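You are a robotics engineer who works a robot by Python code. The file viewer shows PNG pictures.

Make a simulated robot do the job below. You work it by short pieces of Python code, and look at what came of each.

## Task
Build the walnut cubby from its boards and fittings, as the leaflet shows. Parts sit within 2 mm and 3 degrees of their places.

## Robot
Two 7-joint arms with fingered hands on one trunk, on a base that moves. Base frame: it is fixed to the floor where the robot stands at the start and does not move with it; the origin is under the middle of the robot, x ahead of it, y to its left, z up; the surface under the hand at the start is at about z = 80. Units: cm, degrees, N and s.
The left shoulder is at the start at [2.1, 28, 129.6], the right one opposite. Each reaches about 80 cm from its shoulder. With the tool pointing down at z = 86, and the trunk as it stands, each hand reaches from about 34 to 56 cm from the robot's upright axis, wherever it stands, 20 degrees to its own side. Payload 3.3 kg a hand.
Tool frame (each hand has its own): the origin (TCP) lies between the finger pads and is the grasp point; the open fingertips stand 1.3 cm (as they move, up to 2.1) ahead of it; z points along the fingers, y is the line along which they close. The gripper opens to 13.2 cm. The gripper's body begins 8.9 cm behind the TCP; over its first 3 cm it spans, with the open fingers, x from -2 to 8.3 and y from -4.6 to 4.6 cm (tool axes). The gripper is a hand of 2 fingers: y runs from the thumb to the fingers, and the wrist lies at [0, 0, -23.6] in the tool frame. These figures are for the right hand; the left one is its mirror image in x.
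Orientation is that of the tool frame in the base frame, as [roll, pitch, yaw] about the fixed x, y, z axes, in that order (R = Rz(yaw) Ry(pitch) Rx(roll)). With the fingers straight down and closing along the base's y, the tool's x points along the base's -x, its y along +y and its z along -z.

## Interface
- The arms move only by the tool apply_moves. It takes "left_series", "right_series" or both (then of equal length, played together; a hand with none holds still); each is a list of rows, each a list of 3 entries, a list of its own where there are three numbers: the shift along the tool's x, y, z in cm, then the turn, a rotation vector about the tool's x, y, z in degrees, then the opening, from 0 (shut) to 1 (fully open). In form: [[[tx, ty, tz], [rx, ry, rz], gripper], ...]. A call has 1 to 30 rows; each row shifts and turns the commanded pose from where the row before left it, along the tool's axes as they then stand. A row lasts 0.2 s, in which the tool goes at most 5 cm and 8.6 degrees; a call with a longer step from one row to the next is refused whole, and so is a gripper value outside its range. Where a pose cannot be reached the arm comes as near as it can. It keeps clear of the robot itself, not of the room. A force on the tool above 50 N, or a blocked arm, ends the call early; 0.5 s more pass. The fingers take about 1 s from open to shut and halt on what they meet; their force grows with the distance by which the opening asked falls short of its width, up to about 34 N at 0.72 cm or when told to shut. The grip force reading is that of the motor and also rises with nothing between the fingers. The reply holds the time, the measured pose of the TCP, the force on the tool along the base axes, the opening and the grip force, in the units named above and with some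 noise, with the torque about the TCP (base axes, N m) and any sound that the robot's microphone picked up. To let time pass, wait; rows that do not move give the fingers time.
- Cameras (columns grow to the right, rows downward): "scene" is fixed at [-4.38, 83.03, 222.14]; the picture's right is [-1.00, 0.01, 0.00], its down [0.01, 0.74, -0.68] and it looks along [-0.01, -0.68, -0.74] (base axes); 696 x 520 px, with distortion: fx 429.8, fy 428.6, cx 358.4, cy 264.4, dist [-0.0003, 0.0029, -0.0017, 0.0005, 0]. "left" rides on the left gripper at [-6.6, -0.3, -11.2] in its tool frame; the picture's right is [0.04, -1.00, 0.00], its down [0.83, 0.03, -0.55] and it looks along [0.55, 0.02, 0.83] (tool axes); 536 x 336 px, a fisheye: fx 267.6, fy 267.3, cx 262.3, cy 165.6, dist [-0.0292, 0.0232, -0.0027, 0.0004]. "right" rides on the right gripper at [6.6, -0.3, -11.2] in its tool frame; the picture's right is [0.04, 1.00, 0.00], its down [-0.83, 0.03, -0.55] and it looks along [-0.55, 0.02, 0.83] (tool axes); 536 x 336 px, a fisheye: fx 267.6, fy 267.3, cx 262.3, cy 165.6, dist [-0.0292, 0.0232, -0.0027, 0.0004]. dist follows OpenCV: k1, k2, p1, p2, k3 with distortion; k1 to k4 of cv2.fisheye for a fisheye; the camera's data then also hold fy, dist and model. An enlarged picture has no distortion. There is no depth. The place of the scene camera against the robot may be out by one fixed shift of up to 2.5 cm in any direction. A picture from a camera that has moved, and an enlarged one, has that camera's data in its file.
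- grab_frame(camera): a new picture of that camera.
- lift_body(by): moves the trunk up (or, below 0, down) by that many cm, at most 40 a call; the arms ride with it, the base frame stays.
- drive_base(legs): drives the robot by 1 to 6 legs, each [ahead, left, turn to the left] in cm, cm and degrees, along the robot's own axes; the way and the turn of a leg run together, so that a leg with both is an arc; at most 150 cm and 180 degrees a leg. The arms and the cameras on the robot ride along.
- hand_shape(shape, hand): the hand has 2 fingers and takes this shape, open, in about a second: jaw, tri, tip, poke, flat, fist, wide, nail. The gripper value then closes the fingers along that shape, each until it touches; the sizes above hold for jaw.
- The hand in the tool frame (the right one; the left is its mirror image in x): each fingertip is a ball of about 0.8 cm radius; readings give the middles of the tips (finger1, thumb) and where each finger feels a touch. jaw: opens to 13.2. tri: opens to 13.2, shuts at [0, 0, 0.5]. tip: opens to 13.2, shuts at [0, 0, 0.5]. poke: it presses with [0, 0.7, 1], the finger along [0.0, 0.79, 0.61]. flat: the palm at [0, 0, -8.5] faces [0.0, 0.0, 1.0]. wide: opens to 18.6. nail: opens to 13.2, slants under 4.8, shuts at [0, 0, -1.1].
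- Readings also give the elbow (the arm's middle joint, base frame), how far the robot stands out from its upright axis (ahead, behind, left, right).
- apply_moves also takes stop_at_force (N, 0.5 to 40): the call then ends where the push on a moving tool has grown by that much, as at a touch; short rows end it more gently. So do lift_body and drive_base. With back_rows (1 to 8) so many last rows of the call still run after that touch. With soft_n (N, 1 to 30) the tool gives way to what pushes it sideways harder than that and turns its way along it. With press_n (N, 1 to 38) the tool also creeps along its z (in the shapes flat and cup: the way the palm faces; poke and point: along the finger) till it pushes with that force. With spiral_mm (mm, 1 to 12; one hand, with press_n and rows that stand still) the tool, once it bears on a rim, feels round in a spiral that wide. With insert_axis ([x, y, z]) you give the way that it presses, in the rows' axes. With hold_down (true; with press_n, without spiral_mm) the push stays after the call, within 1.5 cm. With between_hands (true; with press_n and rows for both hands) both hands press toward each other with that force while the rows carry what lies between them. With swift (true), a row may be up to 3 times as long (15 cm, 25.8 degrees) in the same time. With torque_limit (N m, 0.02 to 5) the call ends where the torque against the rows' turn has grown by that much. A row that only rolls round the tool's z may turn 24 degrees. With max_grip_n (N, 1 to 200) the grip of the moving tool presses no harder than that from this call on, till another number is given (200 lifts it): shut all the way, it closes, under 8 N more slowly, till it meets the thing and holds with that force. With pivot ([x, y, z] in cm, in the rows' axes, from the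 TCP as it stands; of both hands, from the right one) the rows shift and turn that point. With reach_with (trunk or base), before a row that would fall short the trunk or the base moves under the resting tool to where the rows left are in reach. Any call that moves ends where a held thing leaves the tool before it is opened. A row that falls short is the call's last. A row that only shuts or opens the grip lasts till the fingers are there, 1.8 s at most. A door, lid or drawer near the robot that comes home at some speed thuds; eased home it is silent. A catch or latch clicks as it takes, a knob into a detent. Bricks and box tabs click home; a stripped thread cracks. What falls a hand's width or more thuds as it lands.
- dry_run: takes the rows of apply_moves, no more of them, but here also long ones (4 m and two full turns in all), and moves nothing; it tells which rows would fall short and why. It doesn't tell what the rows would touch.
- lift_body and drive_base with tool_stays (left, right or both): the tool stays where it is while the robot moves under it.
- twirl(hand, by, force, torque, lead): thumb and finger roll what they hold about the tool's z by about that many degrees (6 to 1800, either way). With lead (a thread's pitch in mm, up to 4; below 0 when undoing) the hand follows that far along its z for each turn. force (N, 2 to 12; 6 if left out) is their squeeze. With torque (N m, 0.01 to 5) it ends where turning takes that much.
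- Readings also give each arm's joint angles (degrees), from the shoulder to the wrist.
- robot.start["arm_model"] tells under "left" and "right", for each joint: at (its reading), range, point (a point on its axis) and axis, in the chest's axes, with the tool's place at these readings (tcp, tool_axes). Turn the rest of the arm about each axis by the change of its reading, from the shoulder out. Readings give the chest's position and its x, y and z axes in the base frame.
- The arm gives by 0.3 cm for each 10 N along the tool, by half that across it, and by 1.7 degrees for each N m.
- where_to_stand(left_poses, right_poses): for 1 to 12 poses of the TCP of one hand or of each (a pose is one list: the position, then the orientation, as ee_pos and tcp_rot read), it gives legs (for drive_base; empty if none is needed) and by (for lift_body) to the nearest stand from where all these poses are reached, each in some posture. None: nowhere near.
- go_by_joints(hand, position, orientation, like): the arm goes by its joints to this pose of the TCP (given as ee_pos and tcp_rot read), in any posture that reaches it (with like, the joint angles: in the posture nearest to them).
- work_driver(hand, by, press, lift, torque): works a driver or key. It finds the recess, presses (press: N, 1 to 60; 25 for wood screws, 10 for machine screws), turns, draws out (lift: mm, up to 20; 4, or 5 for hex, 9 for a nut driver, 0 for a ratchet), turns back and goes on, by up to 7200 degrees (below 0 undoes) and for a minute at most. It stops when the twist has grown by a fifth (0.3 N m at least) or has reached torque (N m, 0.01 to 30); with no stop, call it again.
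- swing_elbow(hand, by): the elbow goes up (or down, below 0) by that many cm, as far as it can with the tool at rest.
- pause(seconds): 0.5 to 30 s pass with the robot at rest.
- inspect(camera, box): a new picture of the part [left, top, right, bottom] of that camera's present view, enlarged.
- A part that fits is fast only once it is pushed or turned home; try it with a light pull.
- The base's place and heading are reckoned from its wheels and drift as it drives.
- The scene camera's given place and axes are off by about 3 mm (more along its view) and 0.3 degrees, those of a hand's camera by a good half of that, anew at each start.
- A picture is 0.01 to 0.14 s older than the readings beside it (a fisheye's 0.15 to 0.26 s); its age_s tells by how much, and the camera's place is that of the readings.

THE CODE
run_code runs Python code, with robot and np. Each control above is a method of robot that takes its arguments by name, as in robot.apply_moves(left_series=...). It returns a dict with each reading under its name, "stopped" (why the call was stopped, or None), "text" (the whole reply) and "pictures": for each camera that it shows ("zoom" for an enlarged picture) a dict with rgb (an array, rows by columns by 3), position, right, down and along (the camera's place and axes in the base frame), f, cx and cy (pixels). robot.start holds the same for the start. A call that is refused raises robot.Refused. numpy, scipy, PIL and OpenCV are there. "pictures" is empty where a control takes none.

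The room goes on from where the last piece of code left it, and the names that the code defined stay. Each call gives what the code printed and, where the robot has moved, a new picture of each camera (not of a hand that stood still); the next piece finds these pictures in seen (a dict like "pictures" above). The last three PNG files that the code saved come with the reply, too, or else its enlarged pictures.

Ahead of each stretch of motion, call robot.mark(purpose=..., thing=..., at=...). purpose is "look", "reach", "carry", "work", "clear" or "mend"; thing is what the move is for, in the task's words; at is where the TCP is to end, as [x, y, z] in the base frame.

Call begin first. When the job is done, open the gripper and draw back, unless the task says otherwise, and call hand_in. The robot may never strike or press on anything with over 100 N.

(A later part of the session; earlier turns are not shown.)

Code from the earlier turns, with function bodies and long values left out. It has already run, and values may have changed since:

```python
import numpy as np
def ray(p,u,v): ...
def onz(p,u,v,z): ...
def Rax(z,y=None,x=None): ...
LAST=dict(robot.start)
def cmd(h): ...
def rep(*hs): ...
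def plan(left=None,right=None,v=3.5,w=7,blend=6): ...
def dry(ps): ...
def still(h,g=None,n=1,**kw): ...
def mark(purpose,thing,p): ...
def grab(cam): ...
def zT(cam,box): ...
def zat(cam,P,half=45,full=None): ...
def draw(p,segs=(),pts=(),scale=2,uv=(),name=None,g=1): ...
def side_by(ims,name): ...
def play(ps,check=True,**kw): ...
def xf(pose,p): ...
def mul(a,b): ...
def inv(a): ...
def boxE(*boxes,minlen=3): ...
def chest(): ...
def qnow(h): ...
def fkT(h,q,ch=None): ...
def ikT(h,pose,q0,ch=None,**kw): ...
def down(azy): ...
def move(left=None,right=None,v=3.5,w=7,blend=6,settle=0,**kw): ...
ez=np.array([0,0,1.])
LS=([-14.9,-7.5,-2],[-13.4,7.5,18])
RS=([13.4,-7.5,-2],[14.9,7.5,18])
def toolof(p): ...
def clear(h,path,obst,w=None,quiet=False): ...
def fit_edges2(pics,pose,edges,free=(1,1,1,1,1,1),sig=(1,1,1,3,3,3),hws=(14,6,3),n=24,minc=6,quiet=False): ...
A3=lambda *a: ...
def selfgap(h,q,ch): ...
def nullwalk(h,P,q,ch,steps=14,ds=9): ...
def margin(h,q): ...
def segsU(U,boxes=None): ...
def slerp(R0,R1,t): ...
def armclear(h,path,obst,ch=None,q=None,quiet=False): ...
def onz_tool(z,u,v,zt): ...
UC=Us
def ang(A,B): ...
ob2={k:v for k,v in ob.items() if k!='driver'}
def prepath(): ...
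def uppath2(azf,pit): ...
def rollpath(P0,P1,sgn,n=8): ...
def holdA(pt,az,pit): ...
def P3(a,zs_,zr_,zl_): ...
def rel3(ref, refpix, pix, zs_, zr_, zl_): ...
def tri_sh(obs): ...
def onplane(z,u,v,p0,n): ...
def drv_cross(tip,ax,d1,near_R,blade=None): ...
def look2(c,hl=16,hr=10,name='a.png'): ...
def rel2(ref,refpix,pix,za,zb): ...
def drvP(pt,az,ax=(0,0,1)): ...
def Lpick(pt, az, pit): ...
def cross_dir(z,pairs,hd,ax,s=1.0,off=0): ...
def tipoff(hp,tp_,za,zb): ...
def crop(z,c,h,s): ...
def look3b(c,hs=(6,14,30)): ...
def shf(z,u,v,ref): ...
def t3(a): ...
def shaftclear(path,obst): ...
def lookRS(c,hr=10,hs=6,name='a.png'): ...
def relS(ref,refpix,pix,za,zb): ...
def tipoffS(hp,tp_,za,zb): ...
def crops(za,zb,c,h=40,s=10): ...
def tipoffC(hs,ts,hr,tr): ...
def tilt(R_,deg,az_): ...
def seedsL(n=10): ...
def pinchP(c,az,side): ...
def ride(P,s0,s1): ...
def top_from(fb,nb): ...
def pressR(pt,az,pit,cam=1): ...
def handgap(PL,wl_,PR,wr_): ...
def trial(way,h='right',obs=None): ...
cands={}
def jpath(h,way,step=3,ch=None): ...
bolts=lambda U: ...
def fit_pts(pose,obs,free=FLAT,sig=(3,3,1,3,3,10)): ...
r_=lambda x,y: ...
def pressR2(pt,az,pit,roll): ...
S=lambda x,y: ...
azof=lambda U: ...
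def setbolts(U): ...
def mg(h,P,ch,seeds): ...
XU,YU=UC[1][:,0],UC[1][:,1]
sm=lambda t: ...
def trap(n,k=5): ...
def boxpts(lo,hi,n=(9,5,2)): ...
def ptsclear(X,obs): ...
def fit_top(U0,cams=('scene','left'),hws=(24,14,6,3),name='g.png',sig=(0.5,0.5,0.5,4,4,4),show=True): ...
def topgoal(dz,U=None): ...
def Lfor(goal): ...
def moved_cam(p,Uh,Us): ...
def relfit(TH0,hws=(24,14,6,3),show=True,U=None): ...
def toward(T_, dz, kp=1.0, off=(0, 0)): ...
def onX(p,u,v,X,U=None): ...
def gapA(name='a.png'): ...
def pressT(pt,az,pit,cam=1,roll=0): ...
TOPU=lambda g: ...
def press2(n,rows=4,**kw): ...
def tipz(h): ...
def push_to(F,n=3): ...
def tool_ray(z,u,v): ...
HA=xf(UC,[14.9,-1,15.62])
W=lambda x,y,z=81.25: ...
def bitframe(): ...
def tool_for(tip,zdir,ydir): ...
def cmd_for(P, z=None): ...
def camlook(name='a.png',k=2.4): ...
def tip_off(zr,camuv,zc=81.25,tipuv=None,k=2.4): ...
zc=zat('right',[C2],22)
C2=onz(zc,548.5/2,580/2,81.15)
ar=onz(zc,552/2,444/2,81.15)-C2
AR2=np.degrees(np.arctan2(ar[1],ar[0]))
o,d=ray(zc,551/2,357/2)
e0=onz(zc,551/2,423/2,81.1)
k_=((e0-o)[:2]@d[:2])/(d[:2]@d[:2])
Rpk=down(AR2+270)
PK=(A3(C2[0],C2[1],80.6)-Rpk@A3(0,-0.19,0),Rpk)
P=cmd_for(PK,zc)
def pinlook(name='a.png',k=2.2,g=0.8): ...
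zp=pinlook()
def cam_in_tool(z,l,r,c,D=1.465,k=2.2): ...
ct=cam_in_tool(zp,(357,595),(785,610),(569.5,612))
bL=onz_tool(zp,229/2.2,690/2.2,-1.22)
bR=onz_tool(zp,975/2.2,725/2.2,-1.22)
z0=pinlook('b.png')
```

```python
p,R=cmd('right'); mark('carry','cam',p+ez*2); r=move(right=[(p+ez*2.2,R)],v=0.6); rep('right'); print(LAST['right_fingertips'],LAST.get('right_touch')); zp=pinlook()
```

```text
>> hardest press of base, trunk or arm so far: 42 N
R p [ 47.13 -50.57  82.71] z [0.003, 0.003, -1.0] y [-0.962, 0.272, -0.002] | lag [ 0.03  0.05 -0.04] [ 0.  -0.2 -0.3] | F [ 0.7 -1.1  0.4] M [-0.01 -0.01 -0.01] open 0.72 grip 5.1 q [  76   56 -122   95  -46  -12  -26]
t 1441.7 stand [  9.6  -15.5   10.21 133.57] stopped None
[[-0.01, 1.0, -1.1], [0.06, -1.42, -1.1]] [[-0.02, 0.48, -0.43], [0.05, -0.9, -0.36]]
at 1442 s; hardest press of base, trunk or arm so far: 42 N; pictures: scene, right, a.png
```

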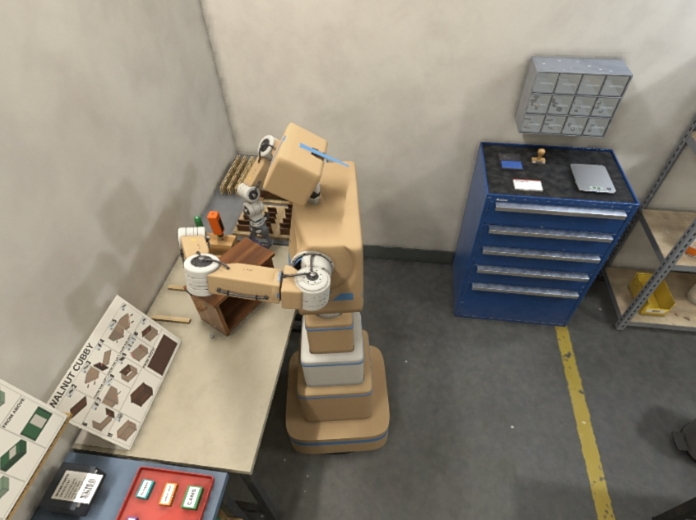

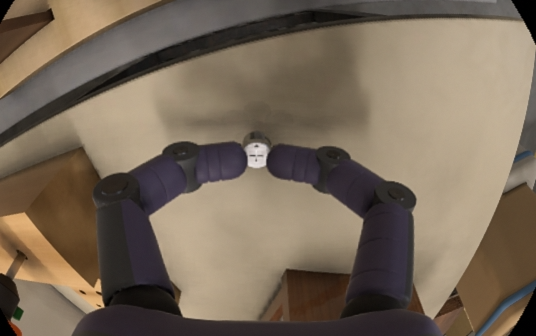

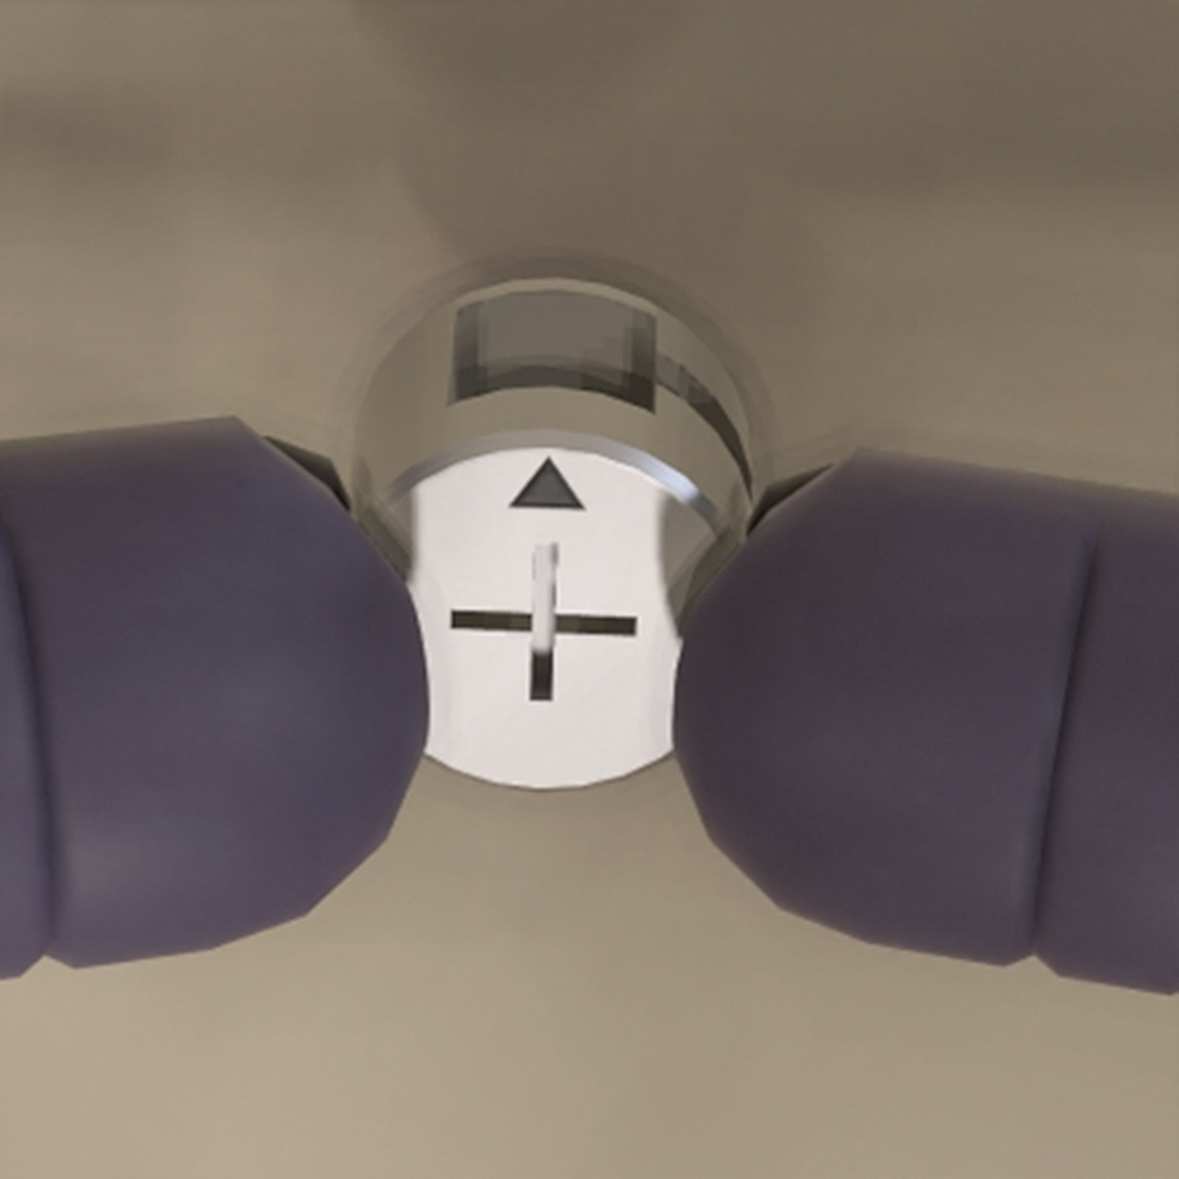

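```python
CT=onz_tool(zp,543.5/2.2,622/2.2,-0.6); CB=CT+A3(0,0,1.13); print(CT)
ob2['rack']=((np.zeros(3),np.eye(3)),([28,-95,70],[75,-57,89]))
RI=Rax(-XU,x=ez); PI_=lambda d,H=None:((HA if H is None else H)+XU*d-RI@CB,RI)
p,R=cmd('right')
for nm,mid in{'a':[(p+A3(-1,2,6),slerp(R,RI,0.2)),(A3(41,-40,95),slerp(R,RI,0.65))],'b':[(p+A3(-2,3,8),slerp(R,RI,0.35)),(A3(39,-39,96),slerp(R,RI,0.8))]}.items():
    way=mid+[PI_(2.5)]; cands[nm]=way; print(nm,trial(way)); jpath('right',way,2)
    ps=plan(right=way)['right']; armclear('right',ps,ob2)
```

```text
[-0.03 -0.26 -0.6 ]
a (27, 'right hand would fall short: row 11, 12, 13, 14, 15, 16, 17, 18, 19, 20, 21, 22, 23, 25 (row 11: joint 5, 7 at its end (1 is at the shoulder); short b', {'table': (1.7, 0), 'A': (1.7, 26), 'top': (1.9, 26)})
   0 [ 47.  -50.5  83.1] [  62   59 -101   95  -55  -18  -34] e0.0 m29
   2 [ 46.7 -49.8  85.2] [ 54  63 -89 107 -57 -33 -39] e0.0 m26
   4 [ 46.3 -49.   87.5] [ 46  67 -84 119 -54 -48 -47] e0.0 m24
   6 [ 45.6 -47.8  89.3] [ 33  72 -79 128 -31 -61 -74] e0.0 m16
   8 [ 44.7 -46.3  90.4] [  13   68  -86  131   50  -61 -152] e0.0 m12
   10 [ 43.8 -44.8  91.5] [  -3   61  -79  131   69  -45 -172] e3.6 m0
   12 [ 42.9 -43.3  92.6] [  -7   60  -83  129   73  -29 -172] e7.0 m0
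   14 [ 42.  -41.7  93.7] [  -6   61  -90  124   75  -16 -172] e8.9 m0
   16 [ 41.2 -40.3  94.8] [   0   61  -99  119   77   -4 -172] e10.1 m0
   18 [ 40.7 -39.   95.5] [   8   60 -111  112   80    5 -172] e10.7 m0
   20 [ 40.4 -37.9  96.2] [  18   59 -123  104   84   11 -172] e11.1 m0
   22 [ 40.1 -36.8  96.8] [  27   57 -135   98   84   16 -172] e12.4 m0
   24 [ 39.8 -35.7  97.4] [  36   54 -146   93   84   19 -172] e14.3 m0
   26 [ 39.6 -35.1  97.7] [  40   53 -147   90   84   22 -172] e14.2 m0
right arm {'rack': (4.5, 26)}
b (27, 'right hand would fall short: row 12, 13, 14, 15, 16, 17, 18, 19, 20, 21, 23 (row 12: joint 5, 7 at its end (1 is at the shoulder); short by 1.1 cm and', {'table': (1.6, 0), 'A': (1.7, 26), 'top': (1.9, 26)})
   0 [ 47.  -50.5  83. ] [  62   59 -101   95  -55  -18  -34] e0.0 m29
   2 [ 46.6 -49.9  84.6] [ 52  63 -89 106 -56 -33 -40] e0.0 m27
   4 [ 46.2 -49.2  86.4] [ 43  67 -82 117 -50 -48 -51] e0.0 m26
   6 [ 45.7 -48.6  88.2] [ 29  72 -79 126 -23 -60 -81] e0.0 m18
   8 [ 45.2 -47.8  90. ] [  13   72  -84  129   39  -58 -141] e0.0 m14
   10 [ 44.4 -46.7  91.3] [  -2   66  -79  129   63  -44 -172] e0.4 m0
   12 [ 43.3 -45.1  92.3] [  -6   64  -84  127   70  -28 -172] e4.7 m0
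   14 [ 42.3 -43.6  93.2] [  -4   63  -92  122   75  -14 -172] e7.0 m0
   16 [ 41.2 -42.1  94.1] [   0   63 -101  116   78   -3 -172] e8.5 m0
   18 [ 40.1 -40.5  95.1] [   6   61 -111  109   81    7 -172] e9.7 m0
   20 [ 39.3 -39.   95.9] [  14   60 -121  103   84   14 -172] e10.9 m0
   22 [ 39.2 -37.4  96.7] [  25   57 -133   97   84   18 -172] e12.5 m0
   24 [ 39.5 -35.9  97.3] [  35   54 -146   93   84   20 -172] e14.4 m0
   26 [ 39.6 -35.1  97.7] [  40   53 -147   90   84   22 -172] e14.2 m0
right arm {'rack': (4.4, 25)}
at 1442 s; hardest press of base, trunk or arm so far: 42 N; pictures: scene
```

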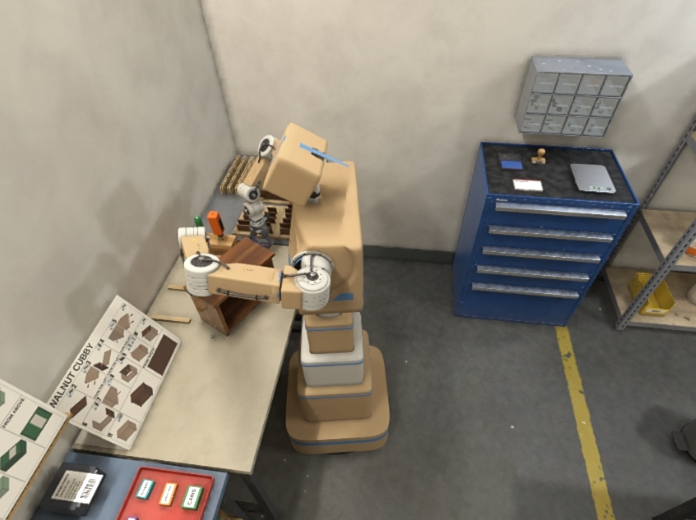

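```python
ch=chest(); PI3=PI_(3.0)
q,e,m_=ikT('right',PI3,np.array([-34,66,-46,89,46,60,139.]),ch,iters=40)
for x in nullwalk('right',PI3,q,ch): print(np.round(x).astype(int),round(margin('right',x)),round(selfgap('right',x,ch),1))
```

```text
[-21  63 -49 100  27  46 127] 44 16.5
[-25  61 -43 100  22  46 124] 41 16.5
[-28  60 -37 100  17  46 122] 38 16.5
[-31  58 -31 100  11  47 120] 35 16.5
[-33  56 -25 100   5  47 117] 33 16.5
[-35  53 -20 101  -1  47 115] 31 16.5
[-36  51 -15 100  -7  47 112] 30 16.5
[-37  48 -11 100 -14  47 109] 29 16.5
[-37  45  -6 100 -20  46 106] 29 16.5
[-37  43  -2 100 -27  46 103] 29 16.5
[-37  40   2  99 -34  45 100] 29 16.5
[-36  37   6  98 -41  44  97] 30 16.5
[-35  34  10  97 -47  42  94] 31 16.5
[-34  31  14  96 -54  41  92] 30 16.5
[-32  28  17  95 -60  39  89] 24 16.5
[-18  64 -55  99  32  45 129] 43 16.5
[-14  65 -61  99  36  44 130] 42 16.5
[ -9  65 -68  98  40  44 132] 40 16.5
[ -5  66 -74  98  44  43 134] 38 16.5
[ -1  66 -81  97  48  42 136] 36 16.5
[  4  66 -88  97  52  41 137] 32 16.5
[  8  66 -94  96  56  40 139] 28 16.5
[  13   65 -101   96   59   39  140] 25 16.5
[  17   64 -107   95   63   38  142] 21 16.5
[  21   63 -114   94   67   36  143] 17 16.5
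[  25   62 -120   93   71   35  145] 13 16.5
[  29   61 -127   92   75   33  146] 9 16.5
[  32   59 -133   91   79   31  148] 5 16.5
[  35   57 -139   90   84   28  149] 0 16.5
at 1442 s; hardest press of base, trunk or arm so far: 42 N; pictures: none, as the robot has not moved
```

```python
def jointpath(h,q1,Pend,n=60,via=None):
    q0=qnow(h); P0=cmd(h); out=[]
    F0=fkT(h,q0,None)[0]; F1=fkT(h,q1,None)[0]; D0=mul(P0,inv(F0)); D1=mul(Pend,inv(F1))
    for s in np.linspace(0,1,n+1)[1:]:
        q=q0+(np.array(q1)-q0)*s
        if via is not None: q=q+np.array(via)*4*s*(1-s)
        F=fkT(h,q,None)[0]; A_=mul(D0,F); B_=mul(D1,F); out.append(((1-s)*A_[0]+s*B_[0],slerp(A_[1],B_[1],s),q))
    return out
q1=np.array([-14,65,-61,99,36,44,130.]); q1=ikT('right',PI3,q1,None,iters=20)[0]
jp=jointpath('right',q1,PI3,20)
for x in jp: print(x[0].round(1),x[1][:,2].round(2),x[1][:,0].round(2),np.round(x[2]).astype(int))
print(sum(ang(a[1],b[1]) for a,b in zip(jp[:-1],jp[1:])))
```

```text
[ 45.6 -47.6  81.7] [-0.03  0.11 -0.99] [-0.42 -0.9  -0.09] [  71   56 -119   96  -42   -9  -19]
[ 44.1 -44.6  81. ] [-0.05  0.21 -0.98] [-0.57 -0.81 -0.15] [  67   56 -116   96  -38   -6  -11]
[ 42.9 -41.9  80.6] [-0.06  0.31 -0.95] [-0.71 -0.69 -0.18] [  62   57 -112   96  -34   -4   -3]
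[ 41.8 -39.3  80.6] [-0.07  0.41 -0.91] [-0.82 -0.54 -0.18] [  58   57 -109   96  -30   -1    5]
[ 40.8 -37.   80.9] [-0.07  0.5  -0.86] [-0.91 -0.39 -0.16] [  53   58 -106   96  -26    2   13]
[ 40.1 -35.   81.4] [-0.06  0.58 -0.81] [-0.97 -0.24 -0.1 ] [  48   58 -103   96  -22    5   20]
[ 39.6 -33.2  82. ] [-0.04  0.66 -0.75] [-1.   -0.09 -0.02] [  44   59 -100   97  -18    8   28]
[ 39.3 -31.8  82.9] [-0.01  0.72 -0.69] [-1.    0.05  0.07] [ 39  59 -97  97 -14  11  36]
[ 39.1 -30.6  83.9] [ 0.02  0.78 -0.63] [-0.97  0.17  0.18] [ 35  60 -93  97 -10  13  44]
[ 39.  -29.8  84.9] [ 0.05  0.82 -0.56] [-0.92  0.27  0.3 ] [ 30  60 -90  97  -6  16  52]
[ 39.1 -29.3  86.1] [ 0.1   0.86 -0.5 ] [-0.84  0.34  0.42] [ 26  60 -87  97  -2  19  59]
[ 39.2 -29.1  87.3] [ 0.14  0.89 -0.44] [-0.76  0.38  0.53] [ 21  61 -84  98   2  22  67]
[ 39.4 -29.2  88.5] [ 0.19  0.91 -0.37] [-0.66  0.4   0.64] [ 17  61 -81  98   6  25  75]
[ 39.6 -29.6  89.8] [ 0.23  0.92 -0.31] [-0.55  0.39  0.74] [ 12  62 -78  98  10  28  83]
[ 39.7 -30.1  91.1] [ 0.28  0.93 -0.25] [-0.45  0.36  0.82] [  7  62 -74  98  14  30  91]
[ 39.9 -30.9  92.4] [ 0.32  0.93 -0.2 ] [-0.35  0.31  0.89] [  3  63 -71  98  18  33  98]
[ 39.9 -31.9  93.7] [ 0.36  0.92 -0.14] [-0.25  0.24  0.94] [ -2  63 -68  98  22  36 106]
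[ 39.8 -33.   95. ] [ 0.4   0.91 -0.09] [-0.16  0.17  0.97] [ -6  64 -65  99  26  39 114]
[ 39.7 -34.2  96.3] [ 0.43  0.9  -0.05] [-0.07  0.09  0.99] [-11  64 -62  99  30  42 122]
[ 39.4 -35.5  97.7] [0.46 0.89 0.  ] [-0.  0.  1.] [-15  64 -59  99  34  45 130]
185.88153259797684
at 1442 s; hardest press of base, trunk or arm so far: 42 N; pictures: none, as the robot has not moved
```

```python
def bez(pts,s):
    P=[np.array(x,float) for x in pts]
    while len(P)>1: P=[a*(1-s)+b*s for a,b in zip(P[:-1],P[1:])]
    return P[0]
def retimed(poses,g,v=3.2,w=7.2,k=3):
    c=np.r_[0,np.cumsum([max(np.linalg.norm(b[0]-a[0])/v,ang(a[1],b[1])/w) for a,b in zip(poses[:-1],poses[1:])])]; n=int(np.ceil(c[-1]))+k-1; out=[]
    for s in trap(n,k)*c[-1]:
        i=min(max(np.searchsorted(c,s),1),len(c)-1); t=min(1,(s-c[i-1])/(c[i]-c[i-1])); a,b=poses[i-1],poses[i]
        out.append((a[0]*(1-t)+b[0]*t,slerp(a[1],b[1],t),g if np.isscalar(g) else g[0]+(g[1]-g[0])*s/c[-1]))
    return out
jp=jointpath('right',q1,PI3,60); p,R=cmd('right')
poses=[(p,R)]+[(bez([p,A3(44,-46,87),A3(37.5,-40.5,94),PI3[0]],(i+1)/60),x[1]) for i,x in enumerate(jp)]
ps=retimed(poses,0.0); print(len(ps)); dry({'right':ps}); clear('right',ps,ob2,w=1); armclear('right',ps,ob2)
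q=qnow('right')
for i,x in enumerate(ps):
    q,e,m_=ikT('right',x[:2],q,None,iters=25)
    if i%3==0 or i==len(ps)-1: print(i,x[0].round(1),np.round(q).astype(int),round(e,1),round(m_))
```

```text
30
dry(30): every row is in reach
right fingertips at the last pose, as now bent (base frame): [[35.3, -42.0, 97.8], [33.3, -40.6, 97.8]]
right {'table': (1.5, 0, [0.0, -1.3, 0.5]), 'A': (2.2, 29, [0.0, 1.3, 0.5]), 'top': (2.2, 29, [0.0, -1.3, 0.5]), 'rack': (2.7, 6, [0.0, -4.0, -6.2])}
right arm {'rack': (4.7, 29)}
0 [ 47.  -50.5  82.9] [  62   59 -101   92  -55  -14  -33] 0.0 29
3 [ 46.2 -49.3  84. ] [ 52  64 -85  90 -56  -5 -26] 0.0 28
6 [ 45.1 -48.   85.4] [ 46  67 -79  89 -53   7 -13] 0.0 31
9 [ 44.  -46.6  86.8] [ 39  71 -73  89 -48  18   2] 0.0 36
12 [ 42.8 -45.1  88.4] [ 29  73 -67  89 -40  28  19] 0.0 44
15 [ 41.7 -43.6  90. ] [ 16  75 -60  91 -29  36  38] 0.0 53
18 [ 40.6 -42.   91.7] [  3  76 -55  94 -14  41  60] 0.0 50
21 [ 39.7 -40.3  93.4] [ -8  75 -52  96   3  44  82] 0.0 48
24 [ 39.1 -38.4  95.3] [-15  72 -52  98  18  45 103] 0.0 46
27 [ 39.2 -36.3  97.1] [-21  65 -49  99  26  45 121] 0.0 45
29 [ 39.4 -35.5  97.7] [-23  62 -46 100  25  46 126] 0.0 43
at 1442 s; hardest press of base, trunk or arm so far: 42 N; pictures: scene
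```

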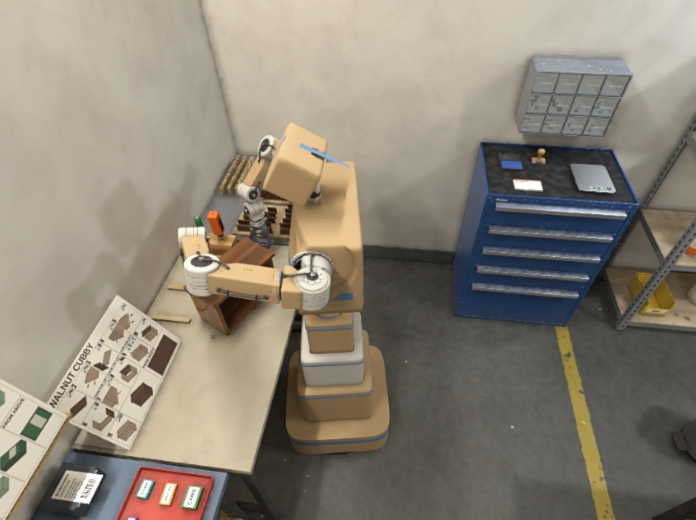

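```python
mark('carry','cam',PI3[0]); r=play({'right':ps}); rep(); 
def holelook(name='a.png',k=2.2,g=0.7,box=(208,88,312,192)):
    z=zT('right',list(box)); draw(z,scale=k,name=name,g=g); return z
zp=holelook()
```

```text
>> hardest press of base, trunk or arm so far: 42 N
L p [ 54.59  -6.95 103.24] z [0.239, -0.112, -0.965] y [-0.456, -0.89, -0.01] | lag [ 0.4  -0.07 -0.39] [ 0.  -0.1  0. ] | F [ 1.3  0.4 -0.5] M [-0.03 -0.   -0.02] open 0.38 grip 0.1 q [  97   -3 -104   74  -67    0   41]
R p [ 39.48 -35.46  97.86] z [0.463, 0.886, 0.003] y [0.886, -0.463, -0.001] | lag [0.1  0.07 0.16] [ 0.2 -0.  -0.2] | F [-0.4 -1.3  0.3] M [-0.04 -0.01 -0.01] open 0.65 grip 5.5 q [  7  66 -92  97  54  40 137]
t 1448.1 stand [  9.6  -15.5   10.21 133.67] stopped None
at 1448 s; hardest press of base, trunk or arm so far: 42 N; pictures: scene, right, a.png
```

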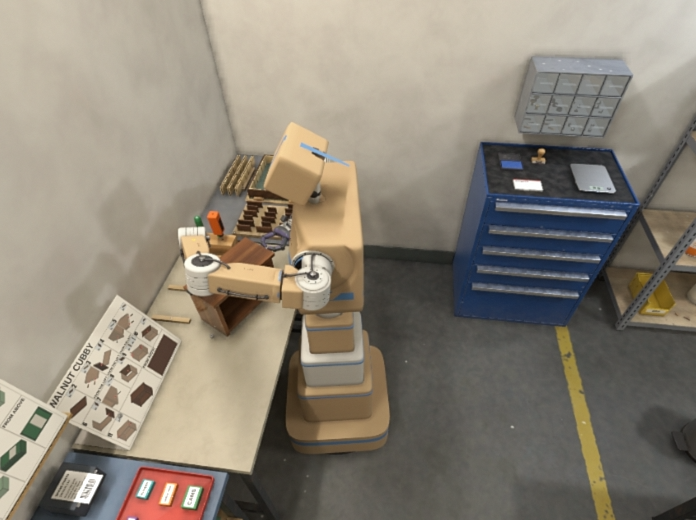

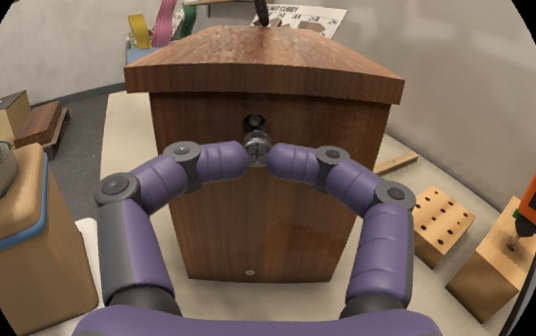

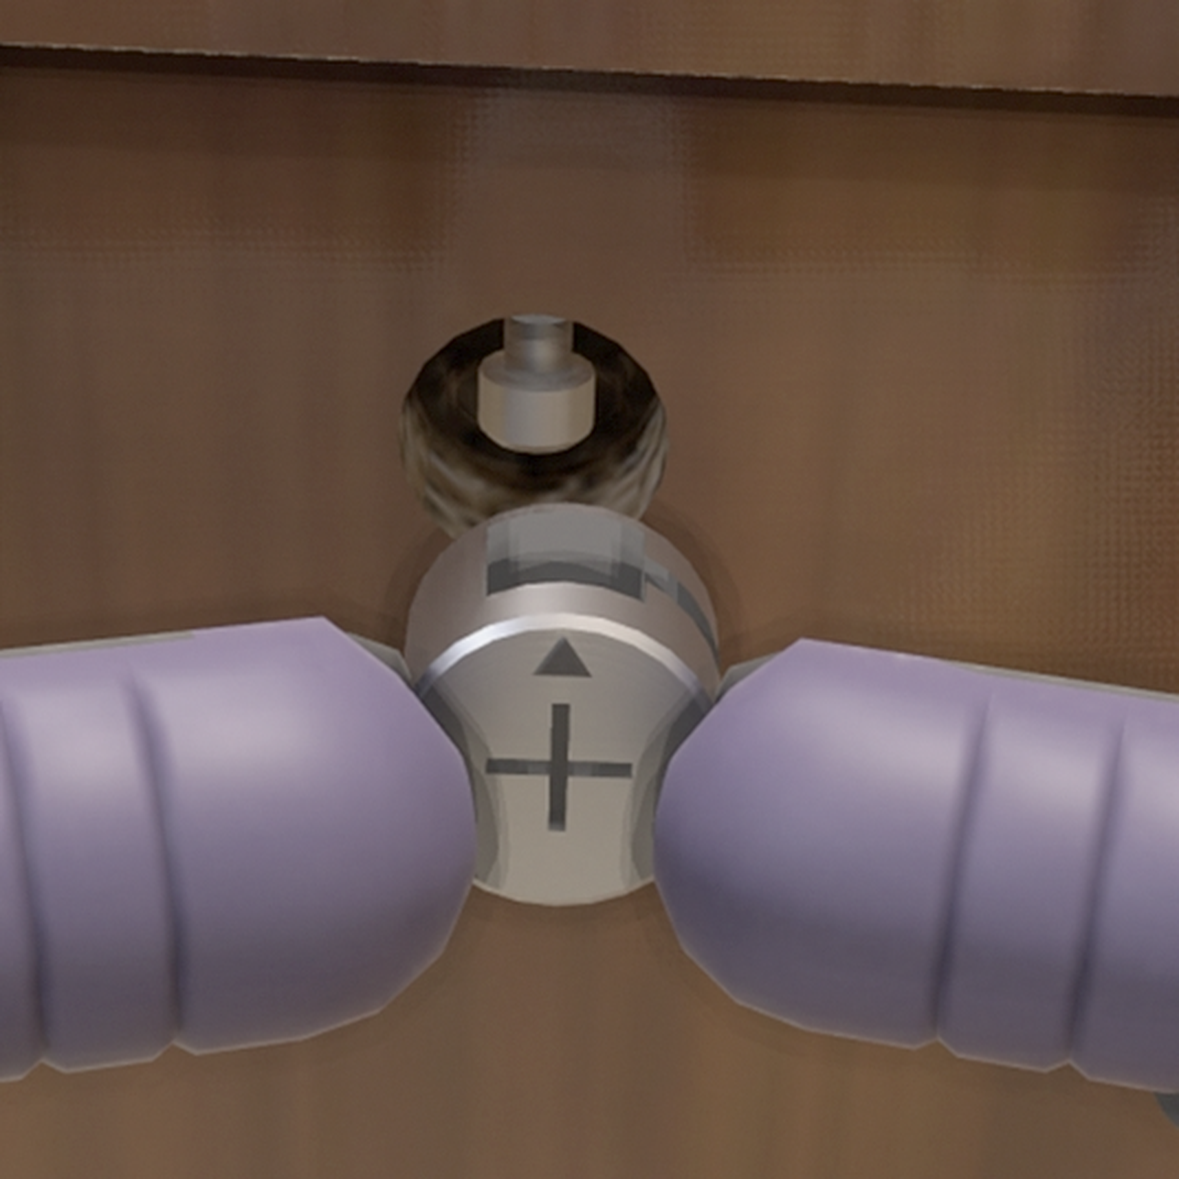

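```python
def fitside(U0,side=1,name='b.png'):
    full=grab('right'); SB=RS if side>0 else LS; boxes=(SB,TOPU(0))
    z1=zat('right',[xf(U0,[side*15.5,y,z]) for y in(-9,8) for z in(14,20)],8,full); z2=zat('right',[xf(U0,[side*14.9,y,z]) for y in(-8,8) for z in(-2,10)],8,full)
    def E(p,pose):
        out=boxE(TOPU(0))(p,pose)
        out+=[(A3(side*14.9,y,-2),A3(side*14.9,y,17)) for y in(-7.5,7.5)]+[(A3(side*14.9,-7.5,-2),A3(side*14.9,7.5,-2))]
        return out
    U,_=fit_edges2([z1,z2,full],U0,E,hws=(16,10,5,3),sig=(0.5,0.5,0.3,0.4,0.4,1))
    side_by([draw(z,segs=segsU(U,boxes),scale=1.7) for z in(z1,z2)],name); return U
UA=fitside(UC); print(UA[0],azof(UA))
k=2.2
hl,hr=onX(zp,402/k,432/k,14.9,UA),onX(zp,668/k,440/k,14.9,UA); ht=onX(zp,538/k,314/k,14.9,UA); print(hl,hr,ht,'dia',np.linalg.norm(hr-hl))
print('bolt head: top edge',onX(zp,537/k,368/k,14.15,UA),'bottom near',onX(zp,535/k,451/k,14.15+0.3,UA))
def cam_pose(z,c,ntop,nbase,l,r,k=2.2):
    # face centre c, near rim of face and of base, cross-arm ends l r (0.645 long)
    zt=-0.6
    for i in range(6): zt=(zt+11.2)*CL/np.linalg.norm(onz_tool(z,l[0]/k,l[1]/k,zt)-onz_tool(z,r[0]/k,r[1]/k,zt))-11.2
    C=onz_tool(z,c[0]/k,c[1]/k,zt); a=onz_tool(z,ntop[0]/k,ntop[1]/k,zt+0.05); b=onz_tool(z,nbase[0]/k,nbase[1]/k,zt+1.08); print('face',C.round(2),'rim',(a-C).round(2),'axis',((b-a)/1.03).round(3)); return C,(b-a)/np.linalg.norm(b-a)
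CL=np.linalg.norm(onz(zc,482/2,578/2,81.15)-onz(zc,615/2,581/2,81.15)); print(CL)
cam_pose(z0,(548,632),(555,437),(560,286),(454,629),(641,635)); cam_pose(zp,(559,767),(561,613),(563,503),(486,765),(632,770))
```

```text
fit: d [-0.17  0.32  0.24  0.66  0.29 -0.11] inliers 187/337
[ 48.34 -19.18  82.29] -27.48086470095207
[14.9  -1.73 15.59] [14.9  -0.26 15.61] [14.9  -1.   16.31] dia 1.4629565043029489
bolt head: top edge [14.15 -1.   15.67] bottom near [14.45 -1.   15.29]
0.6375985162559399
face [ 0.   -0.25 -0.71] rim [0.73 0.   0.05] axis [0.04 0.   1.  ]
face [-0.01 -0.24 -0.53] rim [ 0.73 -0.01  0.05] axis [ 0.01 -0.    1.  ]
at 1448 s; hardest press of base, trunk or arm so far: 42 N; pictures: b.png
```

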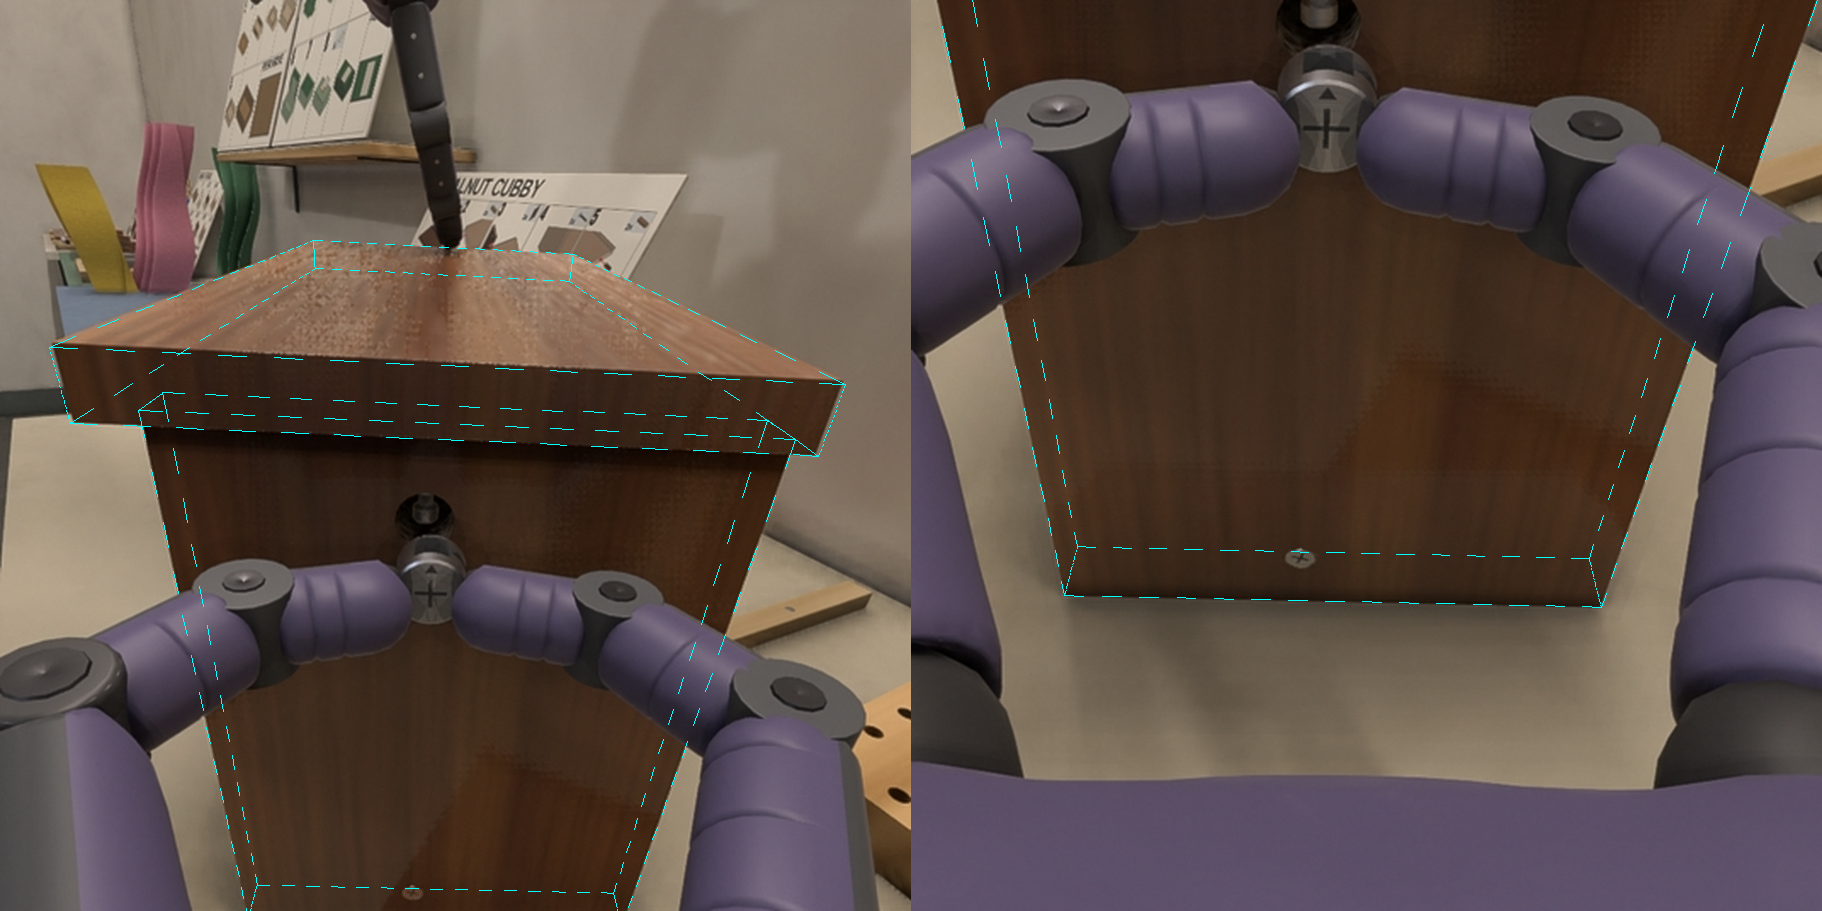

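```python
Hh=xf(UA,[14.9,-1.0,15.6]); XA=UA[1][:,0]; CB=A3(-0.01,-0.24,-0.53+1.13)
RIa=Rax(-XA,x=UA[1][:,2]); P=cmd_for((Hh+XA*0.25-RIa@CB,RIa),zp)
mark('carry','cam',P[0]); r=move(right=[P],v=1.0,settle=2); zp=holelook(box=(218,108,302,192)); rep('right'); print(LAST['right_fingertips'],LAST.get('right_touch'))
```

```text
>> hardest press of base, trunk or arm so far: 42 N
R p [ 40.38 -33.06  97.67] z [0.463, 0.886, 0.001] y [0.886, -0.463, -0.007] | lag [0.02 0.21 0.17] [-0.  -0.1 -0.3] | F [ 0.3 -0.1  0.1] M [-0.01 -0.02 -0.01] open 0.65 grip 5.5 q [  9  64 -92  99  50  36 135]
t 1449.6 stand [  9.6  -15.5   10.21 133.67] stopped None
[[-0.01, 1.0, -1.1], [0.06, -1.42, -1.1]] [[-0.02, 0.49, -0.39], [-0.03, -0.87, -0.39]]
at 1450 s; hardest press of base, trunk or arm so far: 42 N; pictures: scene, right, a.png
```

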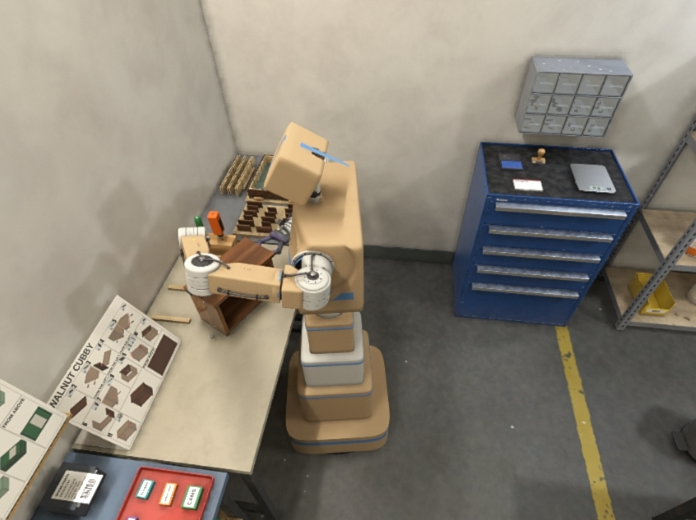

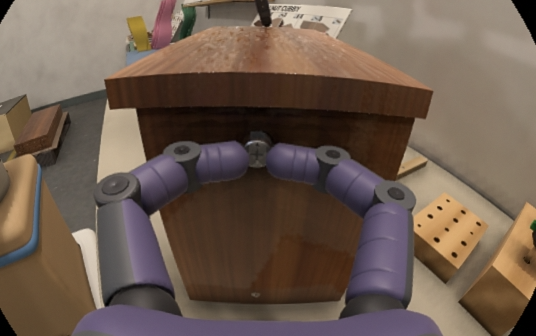

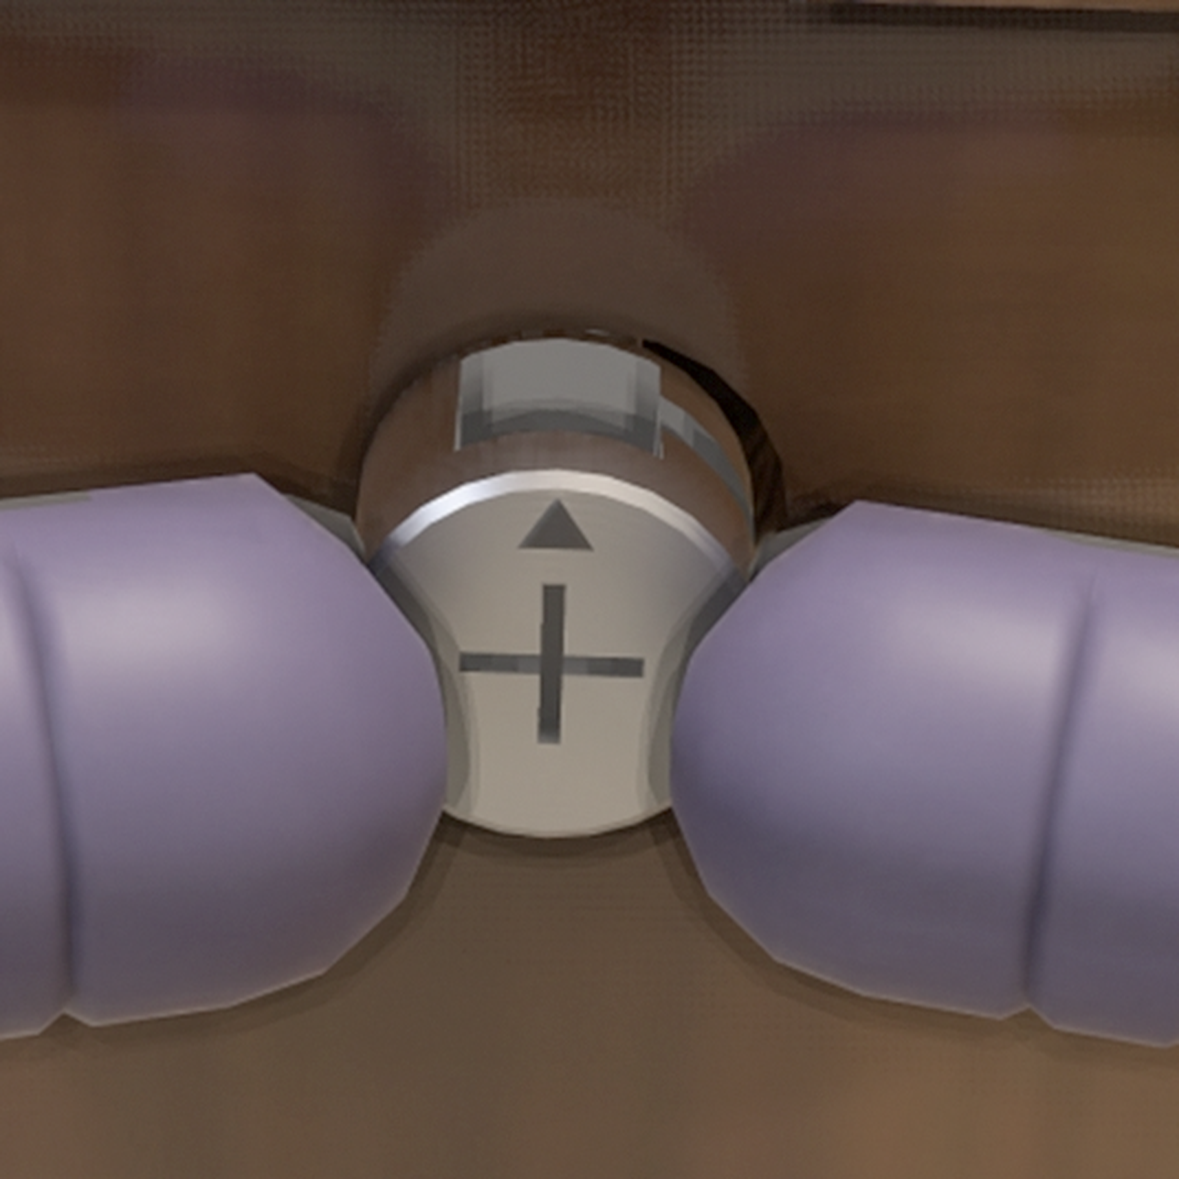

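```python
UA=fitside(UA); t=toolof(zp)
Cf,axc=cam_pose(zp,(551.5,665),(557,469),(560,326),(459,662),(644,668))
full=grab('right'); t=toolof(full); base=xf(inv(UA),xf(t,Cf+A3(0,0,1.13))); print('cam base in cubby frame',base)
t2=toolof(zp); 
def inU(z,u,v,X,U,tref):  # ray of picture z, re-hung on the tool pose tref
    o,d=tool_ray(z,u,v); o=xf(inv(U),xf(tref,o)); d=U[1].T@tref[1]@d; return o+d*(X-o[0])/d[0]
print('hole right',inU(zp,785/k,500/k,14.9,UA,t),'hole top',inU(zp,590/k,331/k,14.9,UA,t))
```

```text
fit: d [ 0.12 -0.29 -0.16 -0.6  -0.16  0.09] inliers 197/330
face [ 0.01 -0.24 -0.57] rim [ 0.74 -0.    0.05] axis [ 0.02 -0.    1.  ]
cam base in cubby frame [15.07 -1.14 15.67]
hole right [14.9  -0.28 15.63] hole top [14.9  -1.03 16.31]
at 1450 s; hardest press of base, trunk or arm so far: 42 N; pictures: b.png
```

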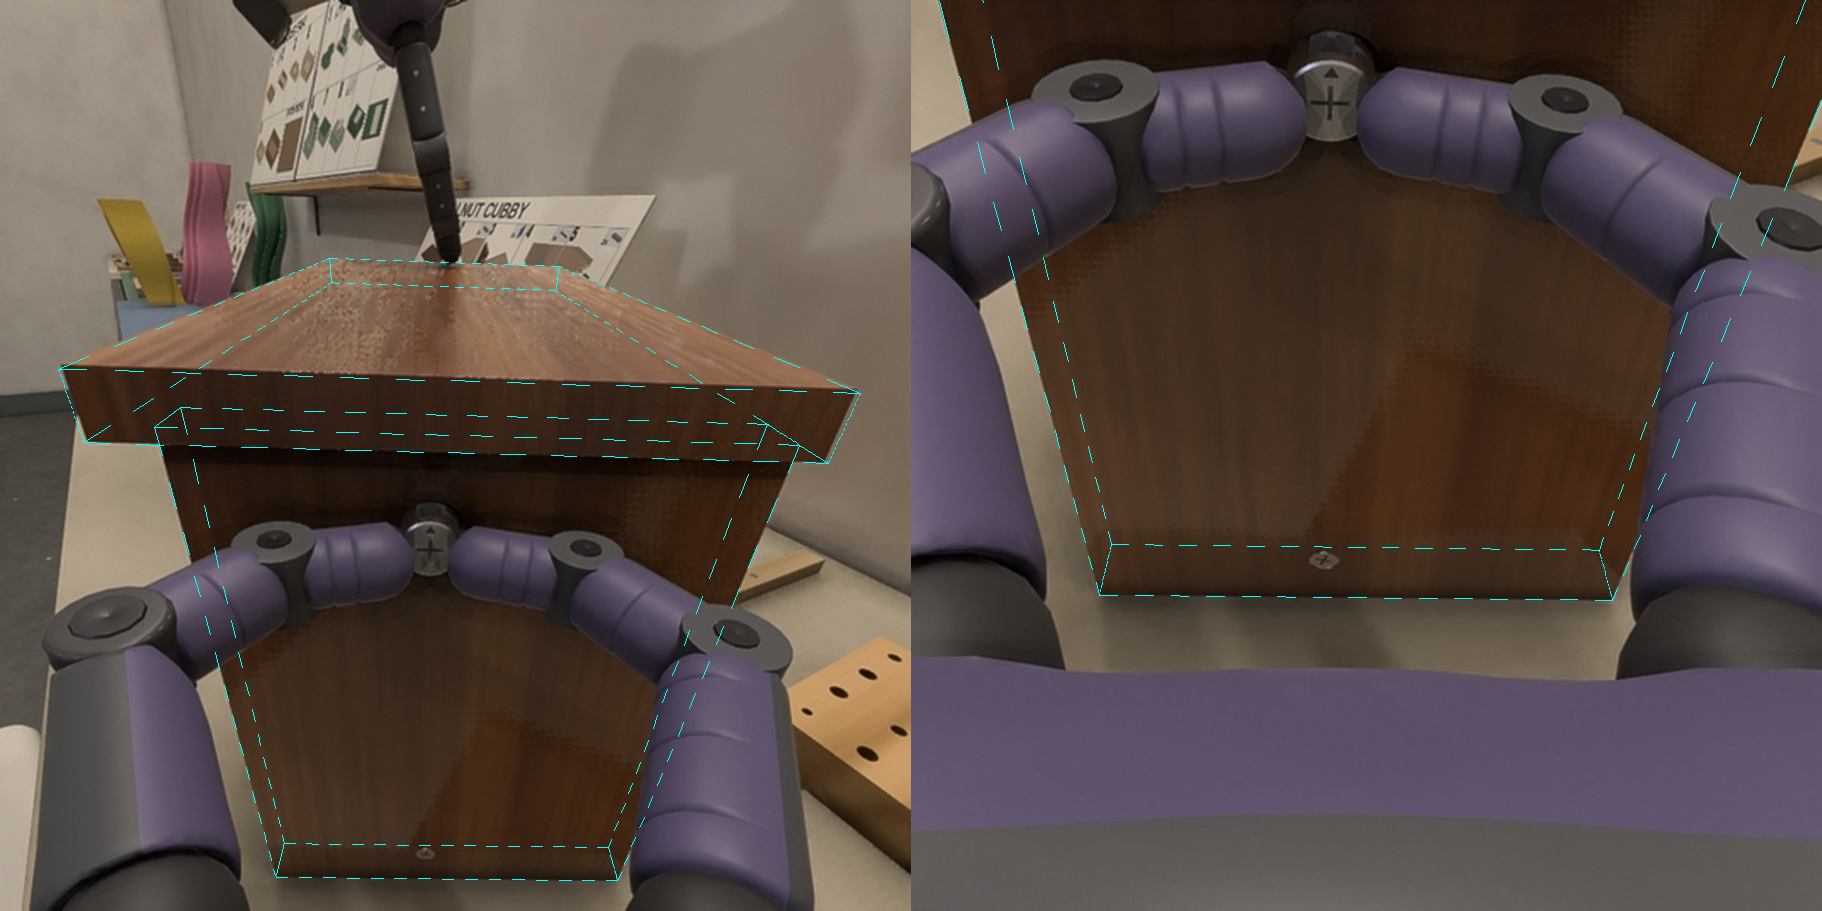

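```python
p,R=cmd('right'); r=move(right=[(p+UA[1]@A3(-0.03,0.14,-0.1),R)],v=0.15,settle=2); zp=holelook(box=(218,108,302,192)); rep('right')
```

```text
>> hardest press of base, trunk or arm so far: 42 N
R p [ 40.55 -33.14  97.5 ] z [0.463, 0.886, 0.002] y [0.886, -0.463, -0.009] | lag [0.06 0.17 0.1 ] [ 0.   0.  -0.3] | F [-0.2 -0.5 -0.5] M [0.02 0.03 0.01] open 0.65 grip 5.1 q [  9  64 -92  99  50  37 135]
t 1450.5 stand [  9.6  -15.5   10.21 133.67] stopped None
at 1451 s; hardest press of base, trunk or arm so far: 42 N; pictures: scene, a.png
```

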